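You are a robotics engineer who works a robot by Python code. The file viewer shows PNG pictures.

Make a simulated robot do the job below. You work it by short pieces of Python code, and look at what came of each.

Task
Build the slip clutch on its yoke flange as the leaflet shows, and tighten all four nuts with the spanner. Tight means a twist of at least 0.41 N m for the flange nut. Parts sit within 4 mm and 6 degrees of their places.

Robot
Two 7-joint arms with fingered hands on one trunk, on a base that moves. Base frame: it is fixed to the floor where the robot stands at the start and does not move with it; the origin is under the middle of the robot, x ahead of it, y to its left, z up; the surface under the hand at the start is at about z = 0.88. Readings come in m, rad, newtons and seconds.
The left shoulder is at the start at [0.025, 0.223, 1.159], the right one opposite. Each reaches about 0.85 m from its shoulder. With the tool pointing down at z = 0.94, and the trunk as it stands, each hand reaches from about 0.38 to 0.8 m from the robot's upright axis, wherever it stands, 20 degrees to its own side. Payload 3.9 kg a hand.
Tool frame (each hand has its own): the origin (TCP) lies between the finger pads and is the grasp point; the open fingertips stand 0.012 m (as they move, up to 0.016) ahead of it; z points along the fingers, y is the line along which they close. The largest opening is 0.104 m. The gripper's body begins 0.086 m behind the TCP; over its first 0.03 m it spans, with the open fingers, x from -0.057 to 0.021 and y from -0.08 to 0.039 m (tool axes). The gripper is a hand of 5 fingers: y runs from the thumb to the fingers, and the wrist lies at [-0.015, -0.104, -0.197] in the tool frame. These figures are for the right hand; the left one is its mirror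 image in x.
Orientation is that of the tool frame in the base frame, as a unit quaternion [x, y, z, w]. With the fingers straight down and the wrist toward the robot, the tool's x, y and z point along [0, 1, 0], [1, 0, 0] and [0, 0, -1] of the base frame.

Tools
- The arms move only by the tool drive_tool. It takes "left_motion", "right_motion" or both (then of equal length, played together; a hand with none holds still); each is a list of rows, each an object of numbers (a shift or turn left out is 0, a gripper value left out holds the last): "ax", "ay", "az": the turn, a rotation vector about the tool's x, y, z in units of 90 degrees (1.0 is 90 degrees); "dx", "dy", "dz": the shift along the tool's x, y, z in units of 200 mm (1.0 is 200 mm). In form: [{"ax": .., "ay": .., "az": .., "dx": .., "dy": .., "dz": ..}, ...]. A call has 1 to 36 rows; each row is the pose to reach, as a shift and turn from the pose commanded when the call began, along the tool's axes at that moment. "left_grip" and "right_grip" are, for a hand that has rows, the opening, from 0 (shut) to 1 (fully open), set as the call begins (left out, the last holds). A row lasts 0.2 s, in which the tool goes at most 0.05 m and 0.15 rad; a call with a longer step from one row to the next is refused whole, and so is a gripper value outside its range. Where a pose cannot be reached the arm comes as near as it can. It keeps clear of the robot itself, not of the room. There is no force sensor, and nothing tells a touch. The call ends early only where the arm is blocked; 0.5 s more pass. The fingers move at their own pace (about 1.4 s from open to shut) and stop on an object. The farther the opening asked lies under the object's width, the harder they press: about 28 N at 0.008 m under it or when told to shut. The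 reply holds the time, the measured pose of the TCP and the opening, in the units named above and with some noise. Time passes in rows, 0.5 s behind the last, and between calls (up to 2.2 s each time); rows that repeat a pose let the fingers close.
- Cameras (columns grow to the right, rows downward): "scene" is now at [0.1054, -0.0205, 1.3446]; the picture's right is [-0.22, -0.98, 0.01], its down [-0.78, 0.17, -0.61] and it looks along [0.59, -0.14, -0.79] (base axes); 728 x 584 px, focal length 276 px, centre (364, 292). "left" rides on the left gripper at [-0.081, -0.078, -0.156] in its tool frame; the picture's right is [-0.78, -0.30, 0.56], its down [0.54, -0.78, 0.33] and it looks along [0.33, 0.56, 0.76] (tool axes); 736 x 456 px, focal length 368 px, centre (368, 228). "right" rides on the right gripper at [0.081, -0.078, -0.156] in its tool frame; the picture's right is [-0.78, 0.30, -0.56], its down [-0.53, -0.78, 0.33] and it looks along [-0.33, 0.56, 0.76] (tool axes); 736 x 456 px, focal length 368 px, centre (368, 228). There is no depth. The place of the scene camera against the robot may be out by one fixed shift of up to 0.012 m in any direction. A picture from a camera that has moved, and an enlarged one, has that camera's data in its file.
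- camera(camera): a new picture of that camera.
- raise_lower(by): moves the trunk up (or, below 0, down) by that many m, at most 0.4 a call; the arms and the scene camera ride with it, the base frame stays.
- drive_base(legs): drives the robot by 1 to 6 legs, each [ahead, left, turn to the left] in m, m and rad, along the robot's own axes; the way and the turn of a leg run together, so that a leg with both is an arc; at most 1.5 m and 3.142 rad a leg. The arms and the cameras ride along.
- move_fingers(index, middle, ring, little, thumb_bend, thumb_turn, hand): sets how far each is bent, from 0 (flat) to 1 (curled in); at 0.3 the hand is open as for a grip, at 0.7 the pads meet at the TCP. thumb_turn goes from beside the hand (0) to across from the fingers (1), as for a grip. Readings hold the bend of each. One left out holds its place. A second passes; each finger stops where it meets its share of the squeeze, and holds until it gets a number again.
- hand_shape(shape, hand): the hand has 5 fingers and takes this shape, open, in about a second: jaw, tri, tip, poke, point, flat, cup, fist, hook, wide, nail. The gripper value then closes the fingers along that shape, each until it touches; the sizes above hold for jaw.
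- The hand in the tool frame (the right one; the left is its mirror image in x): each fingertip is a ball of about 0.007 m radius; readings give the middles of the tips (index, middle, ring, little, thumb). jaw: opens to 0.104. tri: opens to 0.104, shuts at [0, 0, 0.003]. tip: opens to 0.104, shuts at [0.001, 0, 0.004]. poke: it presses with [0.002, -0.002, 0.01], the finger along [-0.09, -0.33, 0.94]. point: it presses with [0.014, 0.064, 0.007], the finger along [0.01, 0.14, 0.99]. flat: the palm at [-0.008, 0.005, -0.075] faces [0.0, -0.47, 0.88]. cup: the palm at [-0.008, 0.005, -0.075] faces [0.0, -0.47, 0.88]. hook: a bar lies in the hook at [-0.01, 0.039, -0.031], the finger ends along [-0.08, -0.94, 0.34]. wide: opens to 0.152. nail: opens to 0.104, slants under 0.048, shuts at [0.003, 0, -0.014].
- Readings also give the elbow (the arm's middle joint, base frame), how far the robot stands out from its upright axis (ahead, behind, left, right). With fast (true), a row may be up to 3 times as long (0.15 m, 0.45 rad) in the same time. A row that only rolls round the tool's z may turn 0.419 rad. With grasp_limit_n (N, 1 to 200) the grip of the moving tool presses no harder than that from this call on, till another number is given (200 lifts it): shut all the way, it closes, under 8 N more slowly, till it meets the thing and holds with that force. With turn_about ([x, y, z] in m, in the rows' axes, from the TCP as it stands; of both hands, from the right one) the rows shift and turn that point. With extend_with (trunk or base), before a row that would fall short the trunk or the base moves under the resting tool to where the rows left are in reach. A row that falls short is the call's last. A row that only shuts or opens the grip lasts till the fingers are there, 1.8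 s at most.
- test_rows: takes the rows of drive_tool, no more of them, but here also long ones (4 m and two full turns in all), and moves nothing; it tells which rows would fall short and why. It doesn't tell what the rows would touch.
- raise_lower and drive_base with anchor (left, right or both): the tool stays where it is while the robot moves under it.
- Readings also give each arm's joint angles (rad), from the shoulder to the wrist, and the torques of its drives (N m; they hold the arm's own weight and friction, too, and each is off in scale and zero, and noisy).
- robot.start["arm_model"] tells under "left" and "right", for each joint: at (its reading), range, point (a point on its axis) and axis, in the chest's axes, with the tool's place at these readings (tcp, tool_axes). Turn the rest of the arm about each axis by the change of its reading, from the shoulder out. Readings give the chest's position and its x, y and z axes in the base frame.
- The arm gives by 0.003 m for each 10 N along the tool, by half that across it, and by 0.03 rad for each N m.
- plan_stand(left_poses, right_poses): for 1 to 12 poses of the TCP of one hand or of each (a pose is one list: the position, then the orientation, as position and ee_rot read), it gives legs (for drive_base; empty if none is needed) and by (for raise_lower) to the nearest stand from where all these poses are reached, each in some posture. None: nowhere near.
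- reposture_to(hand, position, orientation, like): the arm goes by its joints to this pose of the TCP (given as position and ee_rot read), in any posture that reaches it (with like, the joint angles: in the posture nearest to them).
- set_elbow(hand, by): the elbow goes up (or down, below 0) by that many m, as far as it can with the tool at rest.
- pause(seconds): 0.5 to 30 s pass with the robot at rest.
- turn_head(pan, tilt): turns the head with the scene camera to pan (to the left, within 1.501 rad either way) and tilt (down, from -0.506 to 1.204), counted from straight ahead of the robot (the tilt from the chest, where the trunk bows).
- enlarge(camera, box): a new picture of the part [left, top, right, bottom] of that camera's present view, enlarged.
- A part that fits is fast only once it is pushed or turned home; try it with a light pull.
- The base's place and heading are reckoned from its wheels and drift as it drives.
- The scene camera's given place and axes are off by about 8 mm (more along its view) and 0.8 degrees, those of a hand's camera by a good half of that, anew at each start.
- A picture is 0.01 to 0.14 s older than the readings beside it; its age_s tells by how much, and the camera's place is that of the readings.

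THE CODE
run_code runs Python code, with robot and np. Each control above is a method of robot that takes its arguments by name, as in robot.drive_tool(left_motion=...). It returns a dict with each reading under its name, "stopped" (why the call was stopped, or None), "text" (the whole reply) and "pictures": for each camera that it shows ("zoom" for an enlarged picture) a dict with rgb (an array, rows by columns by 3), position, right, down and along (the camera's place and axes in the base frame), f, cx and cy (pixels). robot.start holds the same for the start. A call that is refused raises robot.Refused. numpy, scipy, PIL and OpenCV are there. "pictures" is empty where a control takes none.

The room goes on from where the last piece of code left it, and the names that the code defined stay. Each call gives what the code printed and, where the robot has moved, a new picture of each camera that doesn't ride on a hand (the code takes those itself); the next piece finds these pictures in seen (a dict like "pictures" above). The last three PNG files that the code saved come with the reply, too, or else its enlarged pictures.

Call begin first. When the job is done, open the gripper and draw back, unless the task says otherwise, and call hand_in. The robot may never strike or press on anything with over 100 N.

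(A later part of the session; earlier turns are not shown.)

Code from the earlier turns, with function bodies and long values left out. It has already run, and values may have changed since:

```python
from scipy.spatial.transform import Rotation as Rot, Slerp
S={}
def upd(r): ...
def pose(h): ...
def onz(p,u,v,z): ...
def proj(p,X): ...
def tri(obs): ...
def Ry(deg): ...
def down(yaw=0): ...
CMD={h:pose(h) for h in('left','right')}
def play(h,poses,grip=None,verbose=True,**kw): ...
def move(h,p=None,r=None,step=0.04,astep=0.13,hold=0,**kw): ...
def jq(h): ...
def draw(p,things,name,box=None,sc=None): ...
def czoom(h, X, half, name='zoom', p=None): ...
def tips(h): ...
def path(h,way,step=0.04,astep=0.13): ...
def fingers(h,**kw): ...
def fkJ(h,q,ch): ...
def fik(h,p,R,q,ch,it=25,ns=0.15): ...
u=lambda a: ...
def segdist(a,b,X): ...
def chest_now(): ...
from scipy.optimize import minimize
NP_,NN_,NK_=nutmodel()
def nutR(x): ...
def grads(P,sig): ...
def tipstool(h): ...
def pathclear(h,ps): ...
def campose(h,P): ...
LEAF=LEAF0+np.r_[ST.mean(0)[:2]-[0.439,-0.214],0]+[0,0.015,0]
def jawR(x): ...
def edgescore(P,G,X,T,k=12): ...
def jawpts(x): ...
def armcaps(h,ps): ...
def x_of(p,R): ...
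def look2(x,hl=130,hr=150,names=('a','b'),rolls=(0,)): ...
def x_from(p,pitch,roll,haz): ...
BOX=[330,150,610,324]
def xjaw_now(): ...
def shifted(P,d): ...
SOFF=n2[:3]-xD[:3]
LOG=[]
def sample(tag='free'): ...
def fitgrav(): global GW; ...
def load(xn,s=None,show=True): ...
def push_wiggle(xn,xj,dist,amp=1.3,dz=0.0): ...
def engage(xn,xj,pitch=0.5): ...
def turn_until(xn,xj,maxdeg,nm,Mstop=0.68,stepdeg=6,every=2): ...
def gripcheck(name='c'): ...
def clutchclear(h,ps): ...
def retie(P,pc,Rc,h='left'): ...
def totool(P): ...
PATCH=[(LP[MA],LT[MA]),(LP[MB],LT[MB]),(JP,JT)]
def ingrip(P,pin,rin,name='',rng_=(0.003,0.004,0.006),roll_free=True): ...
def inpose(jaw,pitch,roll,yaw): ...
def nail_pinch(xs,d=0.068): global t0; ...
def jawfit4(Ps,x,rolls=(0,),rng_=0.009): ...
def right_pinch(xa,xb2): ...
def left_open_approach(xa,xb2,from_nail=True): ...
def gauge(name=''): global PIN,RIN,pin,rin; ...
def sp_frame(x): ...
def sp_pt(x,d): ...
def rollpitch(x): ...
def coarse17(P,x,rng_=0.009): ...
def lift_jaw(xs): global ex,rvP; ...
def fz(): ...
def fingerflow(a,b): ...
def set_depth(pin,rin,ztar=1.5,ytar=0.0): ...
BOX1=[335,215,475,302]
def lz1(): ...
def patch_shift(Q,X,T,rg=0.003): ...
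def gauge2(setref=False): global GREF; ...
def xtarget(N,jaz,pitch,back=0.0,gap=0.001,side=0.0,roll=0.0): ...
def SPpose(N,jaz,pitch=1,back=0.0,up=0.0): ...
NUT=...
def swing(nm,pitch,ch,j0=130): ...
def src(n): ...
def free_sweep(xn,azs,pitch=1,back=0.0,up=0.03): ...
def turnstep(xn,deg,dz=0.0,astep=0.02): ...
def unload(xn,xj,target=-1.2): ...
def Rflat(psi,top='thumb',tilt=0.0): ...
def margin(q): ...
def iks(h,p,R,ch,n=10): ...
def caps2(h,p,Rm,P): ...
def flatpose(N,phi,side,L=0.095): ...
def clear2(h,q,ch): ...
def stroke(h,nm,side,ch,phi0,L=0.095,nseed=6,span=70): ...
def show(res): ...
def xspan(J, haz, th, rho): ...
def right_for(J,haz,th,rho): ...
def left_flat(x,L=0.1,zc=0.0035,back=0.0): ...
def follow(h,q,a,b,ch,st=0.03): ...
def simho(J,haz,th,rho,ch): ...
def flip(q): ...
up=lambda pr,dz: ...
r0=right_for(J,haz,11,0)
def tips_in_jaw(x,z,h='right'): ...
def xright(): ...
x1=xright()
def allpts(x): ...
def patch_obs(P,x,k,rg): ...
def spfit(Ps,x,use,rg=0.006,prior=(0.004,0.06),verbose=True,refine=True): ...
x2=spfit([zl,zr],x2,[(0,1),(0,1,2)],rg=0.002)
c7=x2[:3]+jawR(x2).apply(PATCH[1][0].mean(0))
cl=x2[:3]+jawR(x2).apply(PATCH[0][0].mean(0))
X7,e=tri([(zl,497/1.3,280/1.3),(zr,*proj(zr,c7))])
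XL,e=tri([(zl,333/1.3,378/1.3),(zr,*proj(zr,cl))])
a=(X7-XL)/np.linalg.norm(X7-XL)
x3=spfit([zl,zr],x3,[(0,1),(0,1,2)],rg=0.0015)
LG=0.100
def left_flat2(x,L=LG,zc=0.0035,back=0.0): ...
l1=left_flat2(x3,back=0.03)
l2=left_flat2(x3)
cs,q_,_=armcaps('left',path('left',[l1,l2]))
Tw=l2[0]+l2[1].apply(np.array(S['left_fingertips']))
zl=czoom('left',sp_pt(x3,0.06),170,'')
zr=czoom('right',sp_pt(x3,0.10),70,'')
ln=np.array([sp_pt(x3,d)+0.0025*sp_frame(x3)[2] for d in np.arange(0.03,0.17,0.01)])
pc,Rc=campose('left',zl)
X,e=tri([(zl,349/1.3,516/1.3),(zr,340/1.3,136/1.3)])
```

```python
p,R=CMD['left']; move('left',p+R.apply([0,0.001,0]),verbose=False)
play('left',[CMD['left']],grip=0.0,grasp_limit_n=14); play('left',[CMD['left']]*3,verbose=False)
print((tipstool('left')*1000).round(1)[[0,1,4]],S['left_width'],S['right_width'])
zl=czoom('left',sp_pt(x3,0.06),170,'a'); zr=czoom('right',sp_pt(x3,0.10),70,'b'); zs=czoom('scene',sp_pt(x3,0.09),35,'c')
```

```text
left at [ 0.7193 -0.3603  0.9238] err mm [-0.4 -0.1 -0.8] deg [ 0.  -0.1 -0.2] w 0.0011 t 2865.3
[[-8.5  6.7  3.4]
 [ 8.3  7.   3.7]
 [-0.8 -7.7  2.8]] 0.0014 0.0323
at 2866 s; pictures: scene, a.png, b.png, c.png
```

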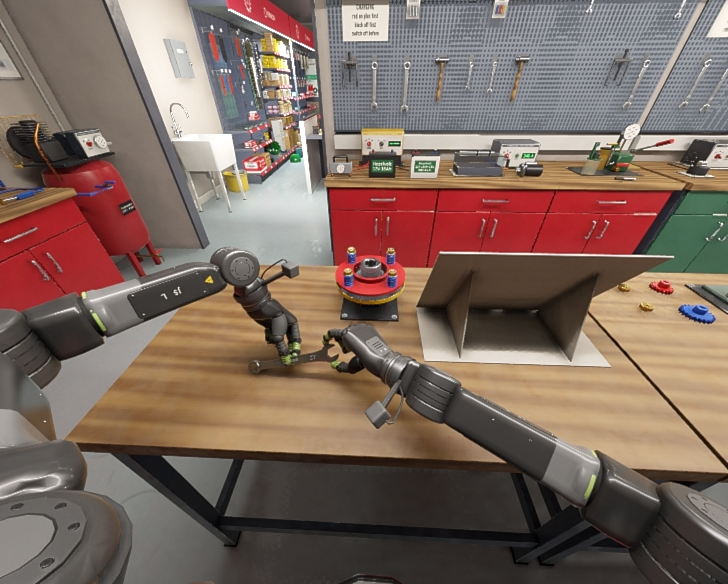

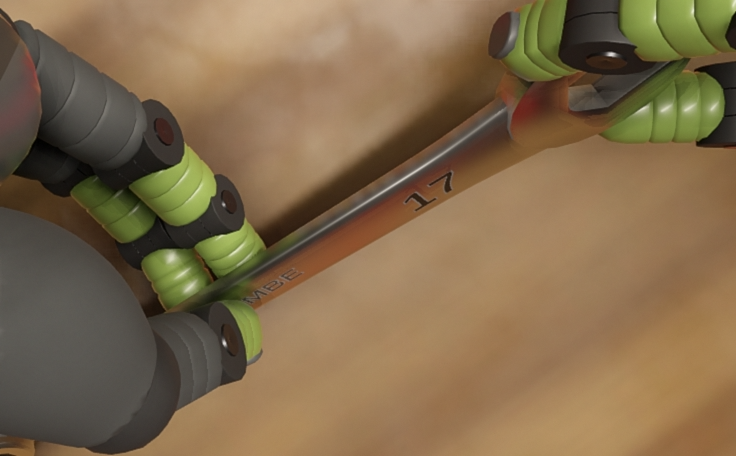

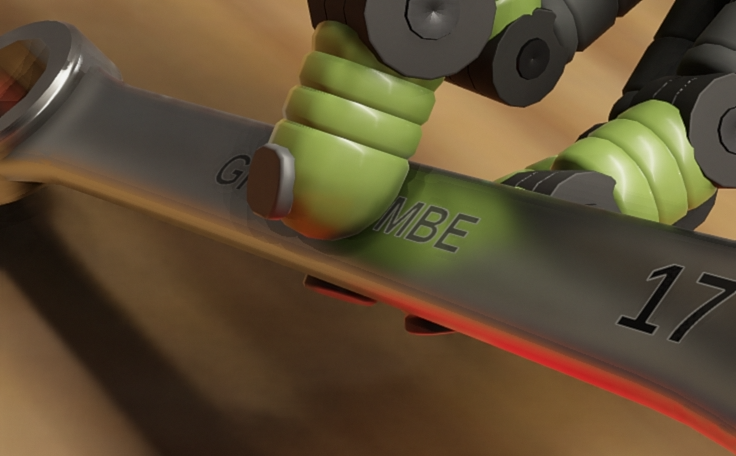

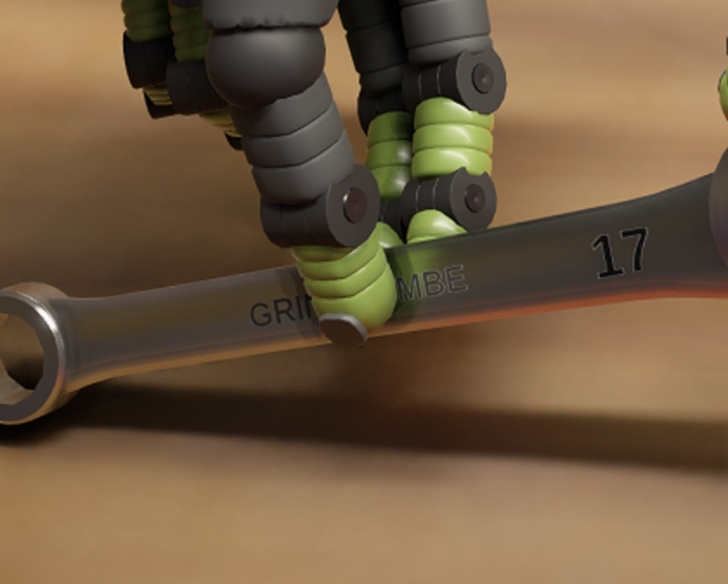

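```python
play('right',[CMD['right']],grip=0.56,verbose=False)
a_,b_,n_=sp_frame(x3); p,R=CMD['right']; move('right',p+0.04*a_,step=0.012)
p,R=CMD['left']; move('left',p+[0,0,0.006],step=0.004); print((tipstool('left')*1000).round(1)[[0,1,4]],S['left_width'])
zl=czoom('left',sp_pt(x3,0.05),170,'a'); zr=czoom('right',sp_pt(x3,0.06),130,'b')
```

```text
right at [ 0.7063 -0.2268  0.9655] err mm [0.2 0.7 0.3] deg [-0.   0.1 -0.1] w 0.0601 t 2869.2
left at [ 0.7198 -0.3596  0.9288] err mm [ 0.1  0.6 -1.8] deg [ 0.   0.1 -0.2] w 0.0007 t 2870.0
[[-8.6  7.1  3.9]
 [ 9.1  7.2  4.3]
 [-0.9 -8.1  3.1]] 0.0007
at 2870 s; pictures: scene, a.png, b.png
```

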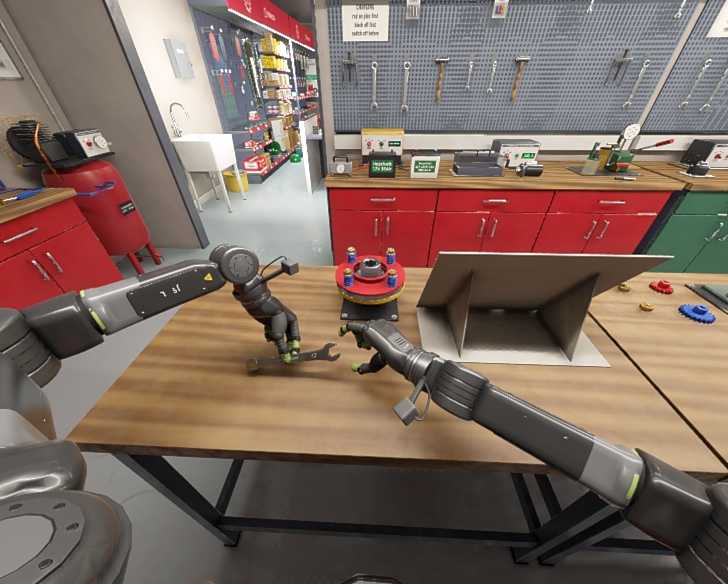

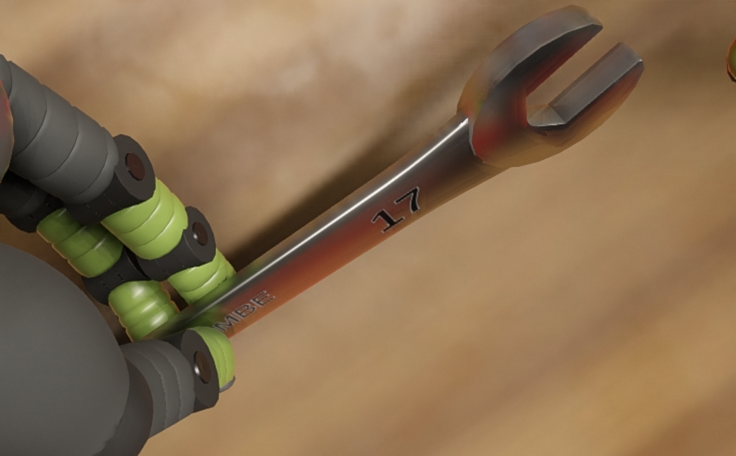

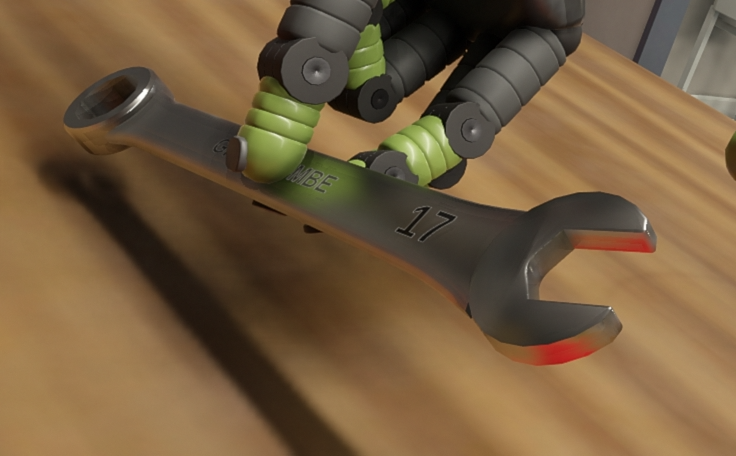

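```python
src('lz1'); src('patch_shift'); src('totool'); print(BOX)
x4=x3+np.r_[0,0,0.005,0,0,0]
xa,xb2,z1,z2=look2(x4,rolls=(-5,0,5))
def inflat(x,z=None,show=True):
    pc,Rc=campose('left',z) if z is not None else pose('left'); p=Rc.inv().apply(x[:3]-pc); R=Rc.inv()*jawR(x)
    a=R.apply(u(-16.2)); n=R.apply([0,0,1.0]); b=np.cross(n,a); o=p-0.0045*b-0.00325*n; g=o-a*o[0]/a[0]
    if show: print(f'  in hand: jaw {(p*1000).round(1)} grip y {g[1]*1000:.1f} z {g[2]*1000:.1f} | jaw up {np.degrees(np.arcsin(-a[1])):.1f} roll {np.degrees(np.arcsin(-b[1])):.1f} yaw {np.degrees(np.arctan2(a[2],-a[0])):.1f}')
    return p,R
pin,rin=inflat(xa,z1); PIN,RIN=pin.copy(),rin
```

```text
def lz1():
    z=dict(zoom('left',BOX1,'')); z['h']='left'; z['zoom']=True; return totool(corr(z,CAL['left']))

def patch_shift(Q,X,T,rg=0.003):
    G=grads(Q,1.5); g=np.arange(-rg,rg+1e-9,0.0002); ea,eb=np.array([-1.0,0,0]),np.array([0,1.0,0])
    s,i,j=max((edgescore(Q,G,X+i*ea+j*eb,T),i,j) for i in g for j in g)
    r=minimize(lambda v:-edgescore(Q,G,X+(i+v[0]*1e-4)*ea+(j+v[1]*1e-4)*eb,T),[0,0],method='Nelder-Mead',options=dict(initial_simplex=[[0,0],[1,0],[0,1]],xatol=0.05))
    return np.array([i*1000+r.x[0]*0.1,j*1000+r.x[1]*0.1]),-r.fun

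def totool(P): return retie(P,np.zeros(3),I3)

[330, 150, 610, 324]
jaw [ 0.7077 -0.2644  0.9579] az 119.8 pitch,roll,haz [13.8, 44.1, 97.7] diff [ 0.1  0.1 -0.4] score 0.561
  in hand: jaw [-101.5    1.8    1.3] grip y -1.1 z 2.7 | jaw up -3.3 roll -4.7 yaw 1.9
at 2870 s; pictures: a.png, b.png
```

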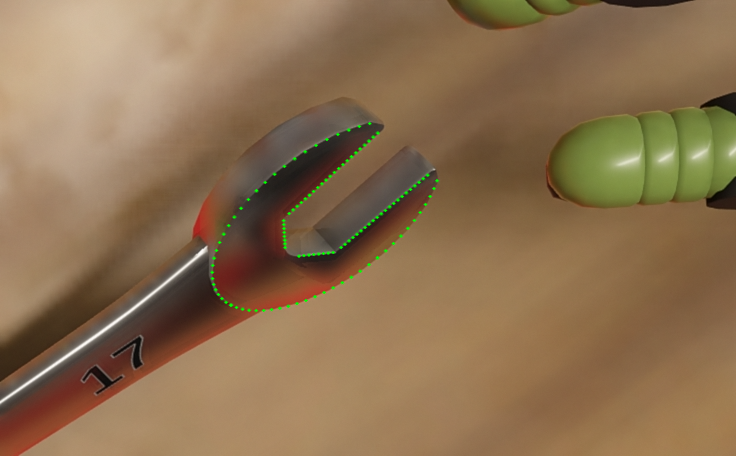

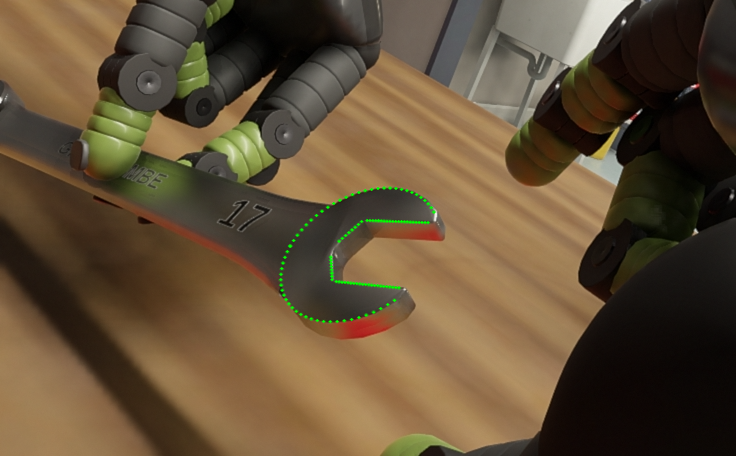

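```python
print(BOX1)
Xl,Tl=PATCH[0]; dl_=-(Xl@u(-16.2)); print(dl_.min(),dl_.max()); mk=dl_<dl_.max()-0.0055
PAT3=[(Xl[mk]-[0,0,0.0013],Tl[mk]),(PATCH[1][0]-[0,0,0.001],PATCH[1][1])]
def pshift(Q,X,T,c,rg=(0.002,0.003)):
    G=grads(Q,1.2); ea,eb=np.array([-1.0,0,0]),np.array([0,0,1.0])
    s,i,j=max((edgescore(Q,G,X+i*ea+j*eb,T),i,j) for i in c[0]/1000+np.arange(-rg[0],rg[0]+1e-9,0.0002) for j in c[1]/1000+np.arange(-rg[1],rg[1]+1e-9,0.0003))
    r=minimize(lambda v:-edgescore(Q,G,X+(i+v[0]*1e-4)*ea+(j+v[1]*2e-4)*eb,T),[0,0],method='Nelder-Mead',options=dict(initial_simplex=[[0,0],[1,0],[0,1]],xatol=0.05))
    return np.array([i*1000+r.x[0]*0.1,j*1000+r.x[1]*0.2]),-r.fun
def gauge3(setref=False,name=''):
    global G3
    Q=lz1()
    if setref: G3=dict(p=pin.copy(),R=rin,s=[np.zeros(2)]*2,last=[np.zeros(2)]*2)
    W=[(G3['p']+G3['R'].apply(X),G3['R'].apply(T)) for X,T in PAT3]
    o=[pshift(Q,X,T,c) for (X,T),c in zip(W,G3['last'])]; G3['last']=[a for a,_ in o]
    if setref: G3['s']=[a for a,_ in o]; print('ref',G3['s'])
    dl,d7=o[0][0]-G3['s'][0],o[1][0]-G3['s'][1]; t=tipstool('left')*1000
    print(f'  SLIP letters along {dl[0]:.2f} out {dl[1]:.2f} | 17 along {d7[0]:.2f} out {d7[1]:.2f} | at grip out {dl[1]-(d7[1]-dl[1])*0.3:.2f} | sc {o[0][1]:.2f} {o[1][1]:.2f} tips y {t[[0,1,4],1].round(1)} t {S["t"]}')
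    if name: draw(Q,[X+[-a[0]/1000,0,a[1]/1000] for (X,T),(a,_) in zip(W,o)],name,sc=1.3)
    return dl,d7
gauge3(True,'a')
play('left',[CMD['left']]*2,grip=0.0,grasp_limit_n=28,verbose=False); gauge3()
for k in range(3): upd(robot.pause(seconds=2)); gauge3()
gauge3(name='b');
```

```text
[335, 215, 475, 302]
0.07942884385337438 0.10049946954598031
ref [array([0.6338, 1.57  ]), array([0.4576, 1.1265])]
  SLIP letters along 0.00 out 0.00 | 17 along 0.00 out 0.00 | at grip out 0.00 | sc 0.62 0.47 tips y [ 7.1  7.2 -8.1] t 2870.0
  SLIP letters along 0.46 out -0.29 | 17 along 0.45 out -0.71 | at grip out -0.16 | sc 0.64 0.43 tips y [ 6.7  5.9 -7.3] t 2870.7
  SLIP letters along -1.58 out 3.71 | 17 along -3.04 out -2.36 | at grip out 5.53 | sc 0.47 0.25 tips y [ 4.7  6.6 -7.4] t 2872.7
  SLIP letters along -3.35 out 0.36 | 17 along -4.45 out -1.53 | at grip out 0.92 | sc 0.35 0.20 tips y [ 8.6  4.5 -8.3] t 2874.7
  SLIP letters along -4.73 out 0.69 | 17 along -5.51 out -0.68 | at grip out 1.10 | sc 0.41 0.23 tips y [ 7.2  6.  -8. ] t 2876.7
  SLIP letters along -4.73 out 0.69 | 17 along -7.07 out -0.42 | at grip out 1.02 | sc 0.40 0.23 tips y [ 7.2  6.  -8. ] t 2876.7
at 2877 s; pictures: scene, a.png, b.png
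```

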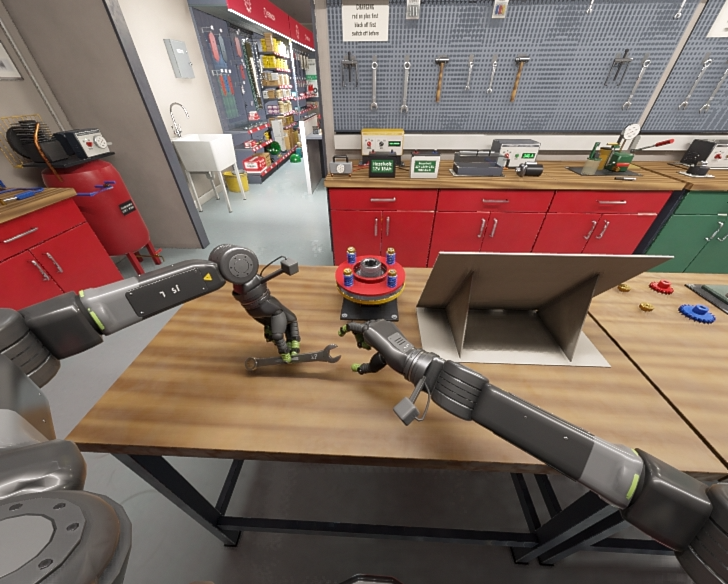

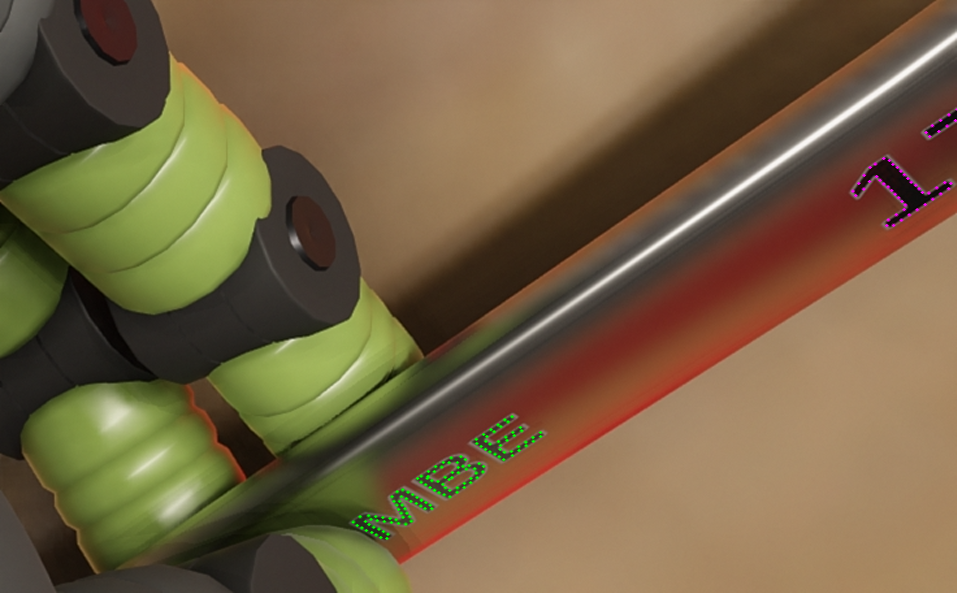

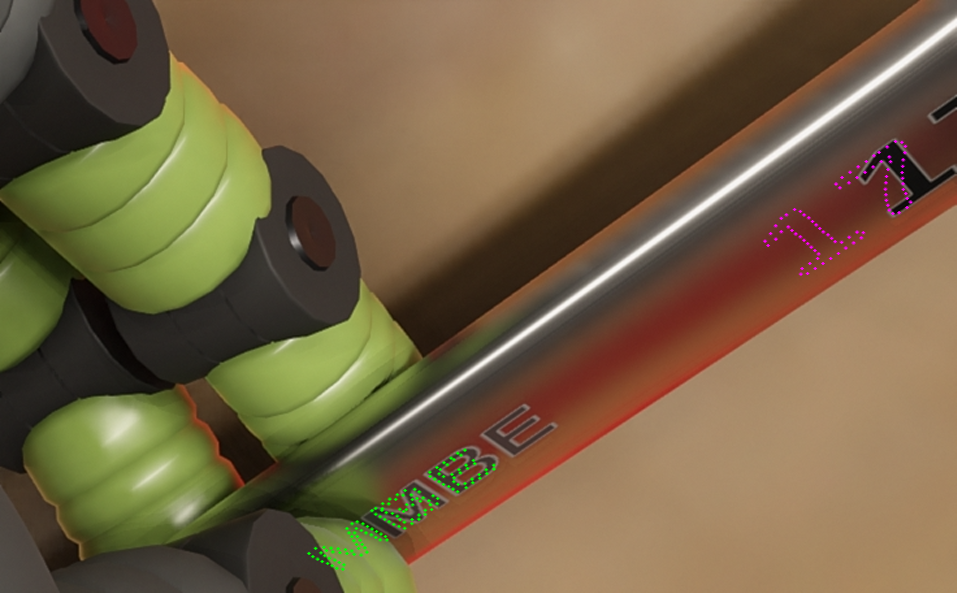

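```python
fingers('left',little=1.0); print(S['left_bend'],(tipstool('left')*1000).round(1)[[0,1,4]])
for k in range(3): upd(robot.pause(seconds=1.5)); print(S['left_bend'],(tipstool('left')*1000).round(1)[[0,1,4]].ravel())
xa,xb2,z1,z2=look2(xjaw_now(),rolls=(-5,0,5)); pin,rin=inflat(xa,z1)
```

```text
[0.69, 0.7, 1.0, 1.0, 0.69, 1.0] [[-8.7  7.2  5.4]
 [ 8.9  6.   4.3]
 [-0.7 -8.   3.2]]
[0.69, 0.7, 1.0, 1.0, 0.69, 1.0] [-8.7  7.2  5.4  8.9  6.   4.3 -0.7 -8.   3.2]
[0.69, 0.7, 1.0, 1.0, 0.69, 1.0] [-8.7  7.2  5.4  8.9  6.   4.3 -0.7 -8.   3.2]
[0.69, 0.7, 1.0, 1.0, 0.69, 1.0] [-8.7  7.2  5.4  8.9  6.   4.3 -0.7 -8.   3.2]
jaw [ 0.7096 -0.2628  0.9556] az 118.2 pitch,roll,haz [12.1, 43.3, 97.0] diff [ 0.4 -0.1 -0.6] score 0.555
  in hand: jaw [-101.9    3.2    5.6] grip y -0.9 z 4.0 | jaw up -3.9 roll -6.2 yaw 3.7
at 2882 s; pictures: scene, a.png, b.png
```

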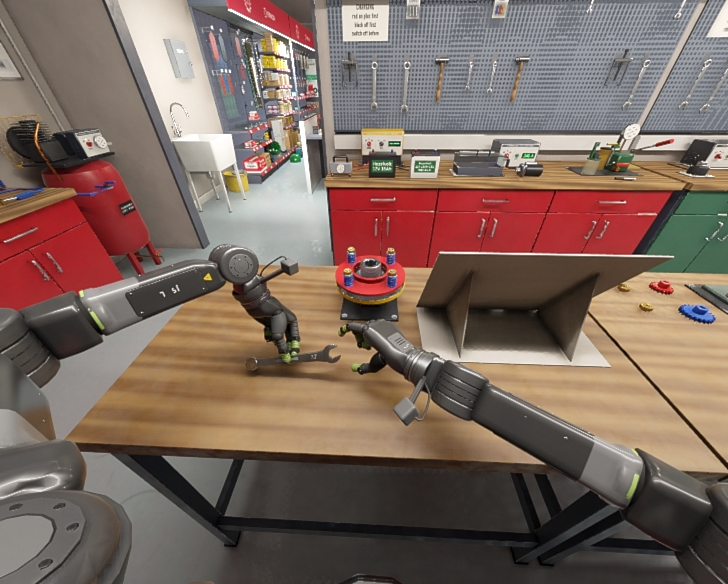

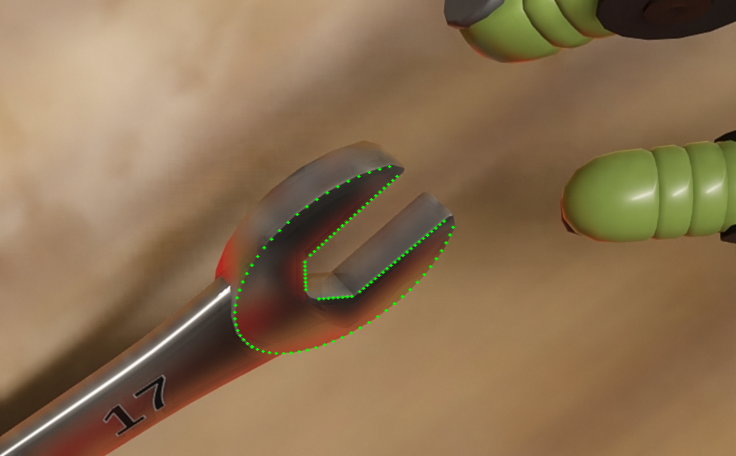

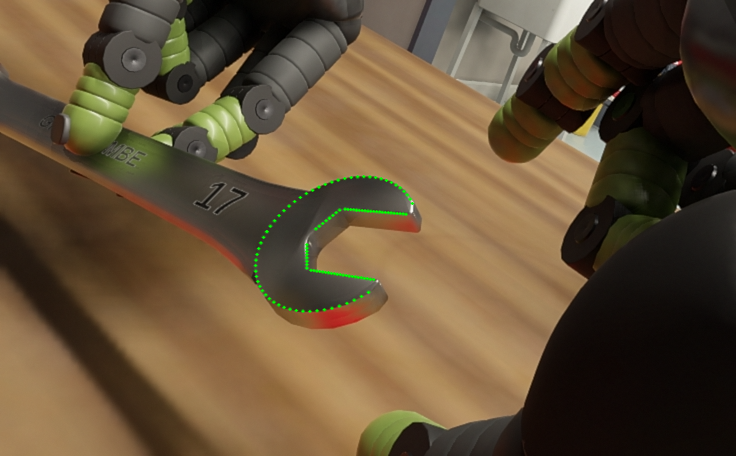

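```python
PIN,RIN=pin.copy(),rin; gauge3(True,'a')
p,R=CMD['right']; ps=path('right',[(p+[0.01,0.05,0.03],R),(np.array([0.76,-0.05,1.04]),r0[1]),(np.array([0.85,0.2,1.18]),down(175)*Ry(15)),(np.array([0.876,0.306,1.22]),down(164))],0.04,0.12); print(pathclear('right',ps).min()); play('right',ps)
gauge3()
def Ppose(x): 
    Rt=jawR(x)*RIN.inv(); return x[:3]-Rt.apply(PIN),Rt
xl=x_from(np.r_[0.665,-0.27,0.975],0,0,125); p,R=CMD['left']
ps=path('left',[(p+[0,0,0.025],R),Ppose(xl)],0.015,0.06); cs,q_,_=armcaps('left',ps); print(len(ps),np.round(clear2('left',q_,chest_now())[:3],3),q_.round(2))
play('left',ps); gauge3(name='b');
```

```text
ref [array([0.1691, 1.6539]), array([0.2784, 1.1627])]
  SLIP letters along 0.00 out 0.00 | 17 along 0.00 out 0.00 | at grip out 0.00 | sc 0.63 0.42 tips y [ 7.2  6.  -8. ] t 2882.1
0.11
right at [0.8752 0.3068 1.2186] err mm [-0.8  0.8 -1.4] deg [0.2 0.1 0.2] w 0.0601 t 2888.0
  SLIP letters along -0.10 out 0.15 | 17 along -0.13 out 0.52 | at grip out 0.04 | sc 0.65 0.42 tips y [ 7.2  6.  -8. ] t 2888.0
17 [0.095 0.279 0.046] [ 1.35  1.15 -1.52  1.16 -0.9   1.82 -2.21]
left at [ 0.7229 -0.3519  0.9715] err mm [-1.   1.4  0.2] deg [-0.1  0.1 -0.4] w 0.0017 t 2891.9
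  SLIP letters along -0.06 out -0.47 | 17 along -0.22 out 0.40 | at grip out -0.73 | sc 0.55 0.41 tips y [ 7.2  6.  -6.2] t 2891.9
at 2892 s; pictures: scene, a.png, b.png
```

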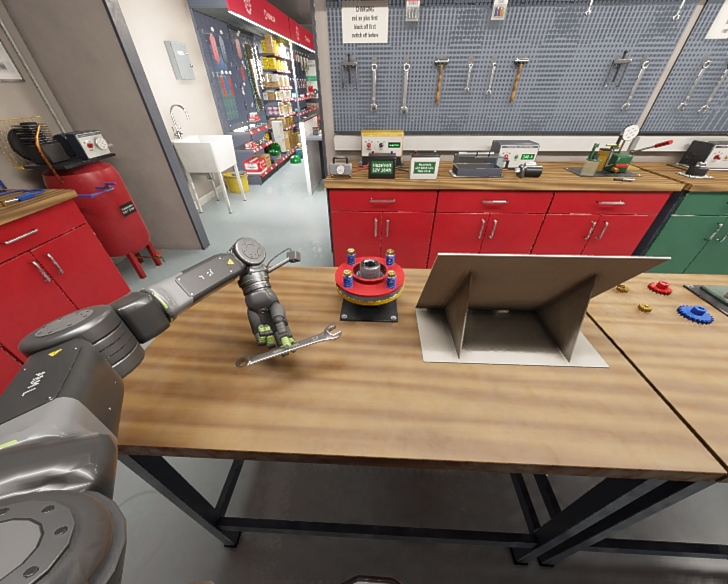

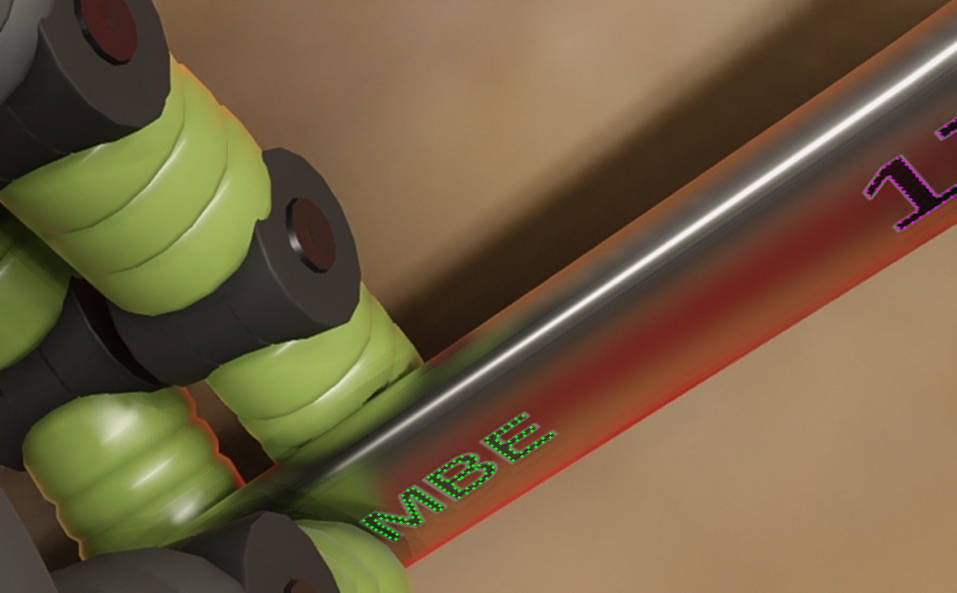

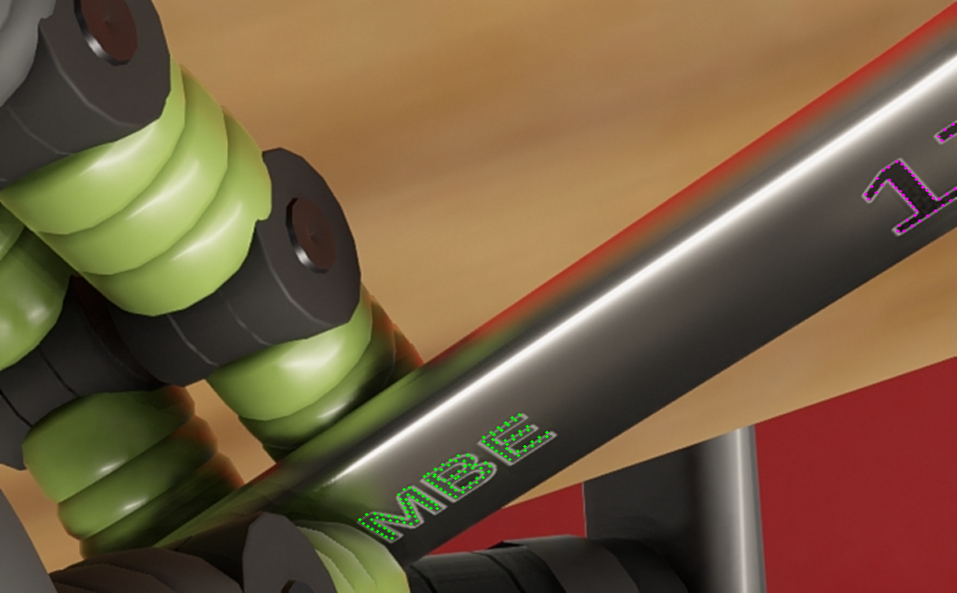

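```python
z=czoom('scene',np.array([0.56,-0.05,1.0]),90,'')
draw(z,[LEAF+SOFF*0],'a',sc=1.4);
m=LEAF[:,1]<-0.05; print(LEAF[m].round(3))
```

```text
[[ 0.446 -0.079  0.88 ]
 [ 0.443 -0.059  0.88 ]
 [ 0.457 -0.079  0.9  ]
 [ 0.455 -0.059  0.9  ]
 [ 0.468 -0.079  0.919]
 [ 0.466 -0.059  0.919]
 [ 0.48  -0.079  0.939]
 [ 0.478 -0.059  0.939]
 [ 0.491 -0.079  0.959]
 [ 0.489 -0.059  0.959]
 [ 0.503 -0.079  0.978]
 [ 0.5   -0.059  0.978]
 [ 0.514 -0.079  0.998]
 [ 0.512 -0.059  0.998]
 [ 0.525 -0.079  1.018]
 [ 0.523 -0.059  1.018]
 [ 0.537 -0.079  1.037]
 [ 0.535 -0.059  1.037]
 [ 0.548 -0.079  1.057]
 [ 0.546 -0.059  1.057]
 [ 0.56  -0.079  1.076]
 [ 0.557 -0.059  1.076]
 [ 0.571 -0.079  1.096]
 [ 0.569 -0.059  1.096]
 [ 0.582 -0.079  1.116]
 [ 0.58  -0.059  1.116]
 [ 0.594 -0.079  1.135]
 [ 0.592 -0.059  1.135]
 [ 0.605 -0.079  1.155]
 [ 0.603 -0.059  1.155]]
at 2892 s; pictures: a.png
```

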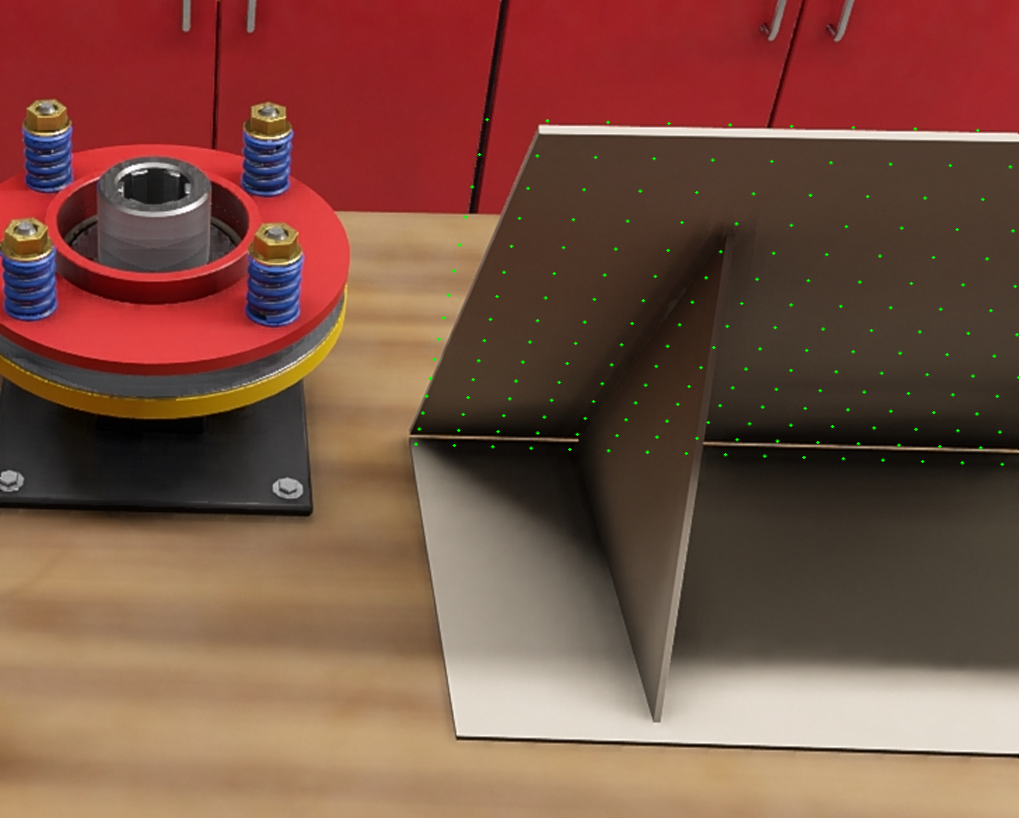

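```python
Rb=onz(z,657/1.4,720/1.4,0.883); Rf=onz(z,580/1.4,440/1.4,0.883); Rt_=onz(z,728/1.4,232/1.4,1.095); print(Rb,Rf,Rt_)
RIB=np.array([Rf+(Rb-Rf)*s*(1-t)+(Rt_-Rf)*t for s in np.linspace(0,1,8) for t in np.linspace(0,1,12)]); LEAF2=np.vstack([LEAF,RIB])
def spclear(x,X):
    a,b=sp_pt(x,0.0),sp_pt(x,0.19); return segdist(a,b,X)-0.014
def chk(ps,q=None,show=True):
    ch=chest_now(); q=jq('left') if q is None else q; o=[]
    for p,R in ps:
        q,e,_=fik('left',np.array(p),R,q,ch,it=14); c=clear2('left',q,ch); x=x_of(p+R.apply(PIN),R*RIN)
        pp,Rm,J_,P_=fkJ('left',q,ch); rb=min(segdist(a,b,LEAF2)-r for a,b,r in caps2('left',pp,Rm,P_))
        o.append([e,margin(q),c[0],rb,c[2],spclear(x,LEAF2)])
    o=np.array(o)
    if show: print(f'err {o[:,0].max()*1000:.1f} margin {o[:,1].min():.2f} clutch {o[:,2].min():.3f} leaflet {o[:,3].min():.3f} table {o[:,4].min():.3f} spanner-leaflet {o[:,5].min():.3f}')
    return o,q
xn=NUT['A'].copy()
ps=path('left',[(CMD['left'][0]+[0,0,0.07],CMD['left'][1]),SPpose(xn,190,0,0.07,0.035),SPpose(xn,205,0,0.03,0.025)],0.018,0.07); o,q_=chk(ps); print(len(ps))
for ja in (175,180,185,195,210,225,235,240,245):
    print(ja,end=' '); chk([SPpose(xn,ja,0,b,u_) for b,u_ in ((0,0),(0.022,0),(0.026,0.008))],q_)
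```

```text
[0.6111 0.0257 0.883 ] [0.432  0.0033 0.883 ] [0.5643 0.0146 1.095 ]
err 0.0 margin 0.07 clutch 0.073 leaflet 0.079 table 0.064 spanner-leaflet 0.051
21
175 err 0.0 margin 0.56 clutch 0.008 leaflet 0.119 table 0.099 spanner-leaflet 0.071
180 err 0.0 margin 0.67 clutch 0.015 leaflet 0.113 table 0.099 spanner-leaflet 0.069
185 err 0.0 margin 0.78 clutch 0.018 leaflet 0.107 table 0.099 spanner-leaflet 0.067
195 err 0.0 margin 0.84 clutch 0.027 leaflet 0.094 table 0.099 spanner-leaflet 0.062
210 err 0.0 margin 0.66 clutch 0.042 leaflet 0.074 table 0.099 spanner-leaflet 0.049
225 err 0.0 margin 0.57 clutch 0.054 leaflet 0.048 table 0.099 spanner-leaflet 0.031
235 err 0.0 margin 0.57 clutch 0.060 leaflet 0.030 table 0.099 spanner-leaflet 0.017
240 err 0.0 margin 0.58 clutch 0.062 leaflet 0.023 table 0.099 spanner-leaflet 0.009
245 err 0.0 margin 0.51 clutch 0.063 leaflet 0.016 table 0.099 spanner-leaflet 0.001
at 2892 s; pictures: none, as the robot has not moved
```

```python
ps=path('left',[SPpose(xn,172,0,0.12,0.0),SPpose(xn,185,0,0.07,0.03),SPpose(xn,195,0,0.02,0.022)],0.018,0.07); o,q_=chk(ps); print(len(ps))
play('left',ps); gauge3(); sample(); n0=len(LOG)
free_sweep(xn,[205,215,228,221,214,207,200,193,186,178,190,202,214,224],pitch=0,up=0.016,back=0.012)
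print([round(float(load(xn,s,show=False)[0]),2) for s in LOG[n0:]])
fitgrav(); print([round(float(load(xn,s,show=False)[0]),2) for s in LOG[n0:]]); gauge3(); print(jq('left').round(2))
p,R=SPpose(xn,224,0,0.027,0.008); move('left',p,R,step=0.007,verbose=False); sample()
xj=xjaw_now(); c=(xj[:3]+xn[:3])/2; z1=czoom('left',c,95,''); z2=czoom('scene',c+SOFF,40,''); hexp=xn[:3]+nutR(xn).apply(NP_[NK_==0])
draw(z1,[hexp,jawpts(xj)],'a',sc=1.3); draw(shifted(z2,-SOFF),[hexp,jawpts(xj)],'b',sc=1.3);
```

```text
err 0.0 margin 0.16 clutch 0.054 leaflet 0.093 table 0.053 spanner-leaflet 0.063
15
left at [ 0.6173 -0.1613  1.0467] err mm [0.4 1.  1.3] deg [-0.2  0.4 -0.3] w 0.0017 t 2895.5
  SLIP letters along -0.16 out -0.03 | 17 along -0.27 out 0.62 | at grip out -0.23 | sc 0.68 0.46 tips y [ 7.2  6.  -6.2] t 2895.5
[-0.14, -0.04, 0.22, 0.08, -0.11, -0.07, -0.17, -0.1, -0.15, -0.01, -0.06, 0.02, -0.05, 0.16]
59 samples; leave-one-out rms [0.457 0.43  0.164 0.229 0.066 0.072 0.035] friction [ 0.11  -0.118  0.033 -0.056 -0.033  0.021 -0.018]
[0.04, -0.04, -0.04, 0.09, -0.13, 0.0, 0.03, -0.04, -0.04, 0.04, 0.03, -0.02, -0.03, 0.12]
  SLIP letters along -0.51 out 0.25 | 17 along -0.81 out 2.59 | at grip out -0.45 | sc 0.63 0.44 tips y [ 7.2  5.9 -6.2] t 2910.9
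[ 1.23  1.02 -1.18  1.92 -1.88  0.88  0.1 ]
at 2912 s; pictures: scene, a.png, b.png
```

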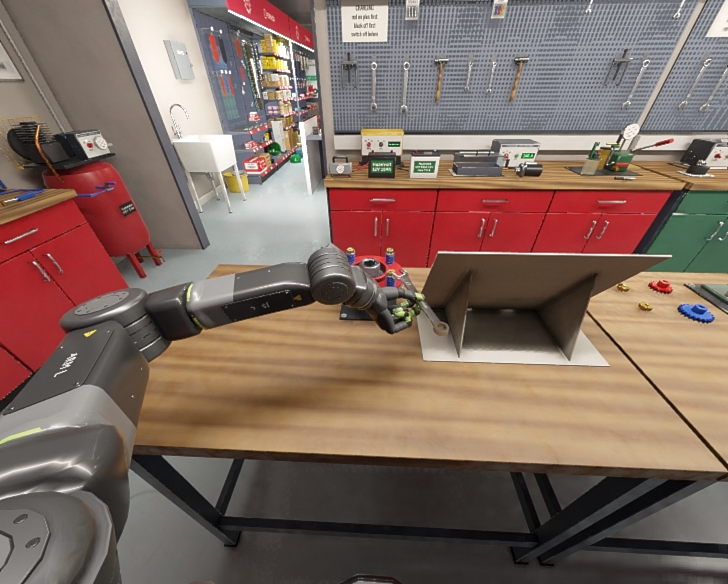

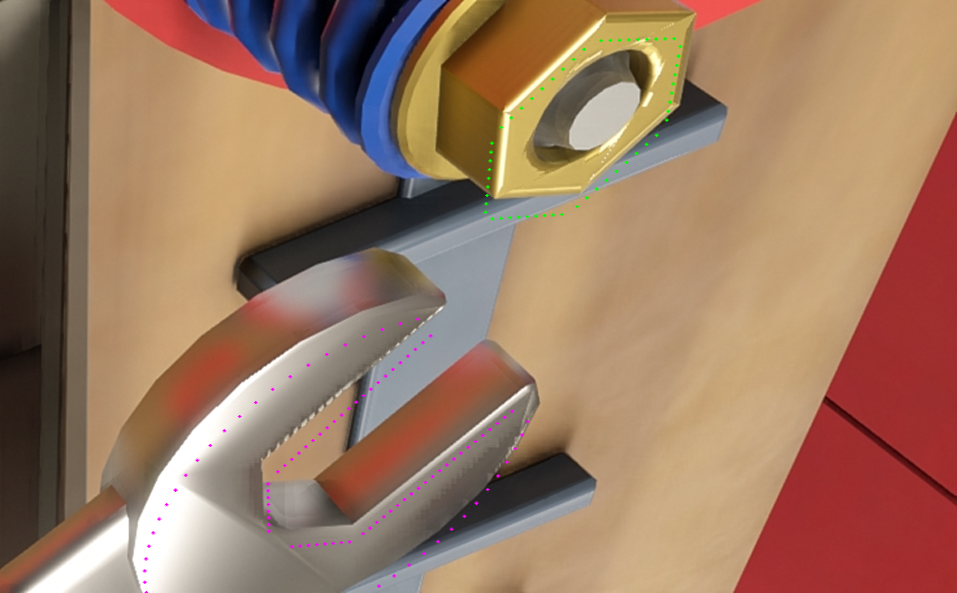

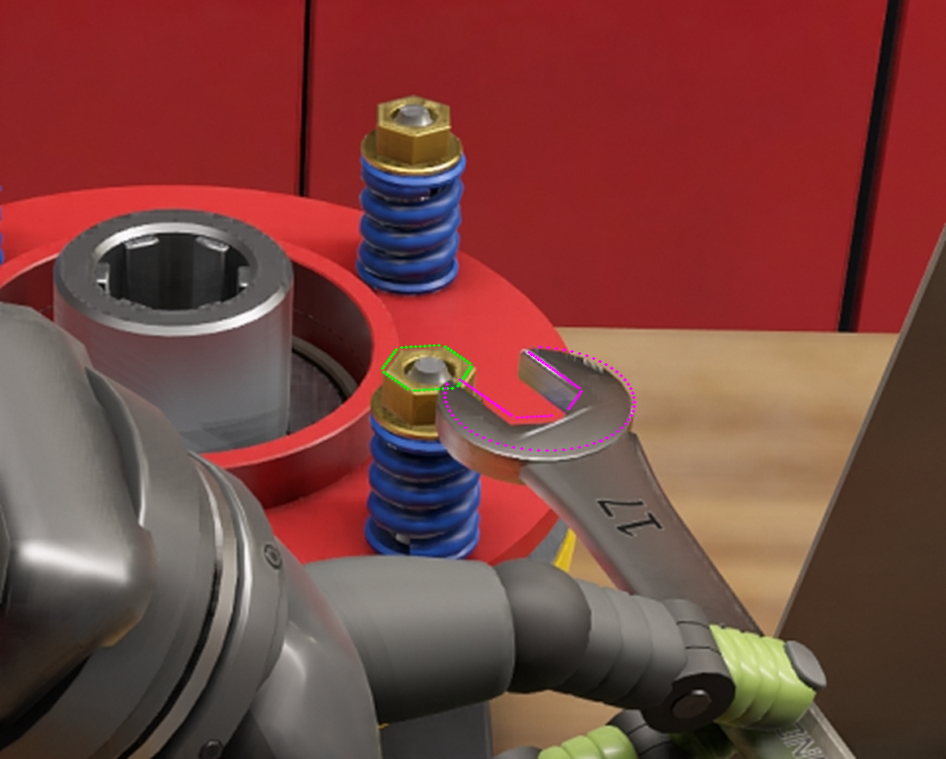

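```python
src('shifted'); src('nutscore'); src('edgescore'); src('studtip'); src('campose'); print(np.unique(NK_,return_counts=True)); print(NP_[NK_==0][:3],np.linalg.norm(NP_[NK_==0][:,:2],axis=1).max())
```

```text
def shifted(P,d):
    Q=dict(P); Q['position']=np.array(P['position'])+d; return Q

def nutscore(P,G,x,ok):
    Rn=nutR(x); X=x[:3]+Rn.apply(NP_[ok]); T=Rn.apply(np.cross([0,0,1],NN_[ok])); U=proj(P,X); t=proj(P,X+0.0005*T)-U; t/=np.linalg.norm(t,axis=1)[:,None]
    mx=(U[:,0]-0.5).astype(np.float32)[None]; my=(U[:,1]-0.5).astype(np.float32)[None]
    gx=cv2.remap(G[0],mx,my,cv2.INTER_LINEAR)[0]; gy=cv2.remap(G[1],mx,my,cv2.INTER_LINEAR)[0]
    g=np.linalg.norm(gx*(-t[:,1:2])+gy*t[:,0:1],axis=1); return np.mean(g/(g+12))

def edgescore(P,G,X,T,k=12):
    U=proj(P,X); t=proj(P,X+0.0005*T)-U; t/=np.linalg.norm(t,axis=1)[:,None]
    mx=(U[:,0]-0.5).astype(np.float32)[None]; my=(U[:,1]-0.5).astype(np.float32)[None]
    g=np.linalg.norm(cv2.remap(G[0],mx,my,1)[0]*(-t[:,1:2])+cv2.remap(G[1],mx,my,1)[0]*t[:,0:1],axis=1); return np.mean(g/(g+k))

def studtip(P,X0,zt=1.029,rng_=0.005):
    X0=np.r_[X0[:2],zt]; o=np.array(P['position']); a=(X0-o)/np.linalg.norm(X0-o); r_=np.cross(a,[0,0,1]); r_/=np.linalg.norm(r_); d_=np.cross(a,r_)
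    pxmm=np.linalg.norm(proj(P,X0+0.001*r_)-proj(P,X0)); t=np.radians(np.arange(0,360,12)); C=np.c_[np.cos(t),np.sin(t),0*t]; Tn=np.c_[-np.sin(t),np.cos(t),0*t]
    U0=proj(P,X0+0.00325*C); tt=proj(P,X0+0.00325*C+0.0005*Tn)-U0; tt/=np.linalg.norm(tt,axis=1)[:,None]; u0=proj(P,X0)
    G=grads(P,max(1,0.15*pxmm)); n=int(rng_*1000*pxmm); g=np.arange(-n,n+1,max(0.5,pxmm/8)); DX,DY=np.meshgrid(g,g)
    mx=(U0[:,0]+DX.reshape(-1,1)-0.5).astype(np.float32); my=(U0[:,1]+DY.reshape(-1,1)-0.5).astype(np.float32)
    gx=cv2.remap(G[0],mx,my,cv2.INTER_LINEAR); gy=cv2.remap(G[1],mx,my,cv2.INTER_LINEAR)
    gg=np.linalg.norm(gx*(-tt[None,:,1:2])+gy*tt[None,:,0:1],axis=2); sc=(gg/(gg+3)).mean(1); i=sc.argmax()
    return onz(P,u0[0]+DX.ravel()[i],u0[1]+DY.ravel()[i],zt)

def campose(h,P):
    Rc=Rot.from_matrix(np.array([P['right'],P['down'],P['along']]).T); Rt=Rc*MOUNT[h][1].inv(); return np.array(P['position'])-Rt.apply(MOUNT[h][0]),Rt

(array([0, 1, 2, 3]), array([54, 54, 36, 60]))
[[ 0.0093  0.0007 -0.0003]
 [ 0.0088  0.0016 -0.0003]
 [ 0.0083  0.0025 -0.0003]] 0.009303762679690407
at 2912 s; pictures: none, as the robot has not moved
```

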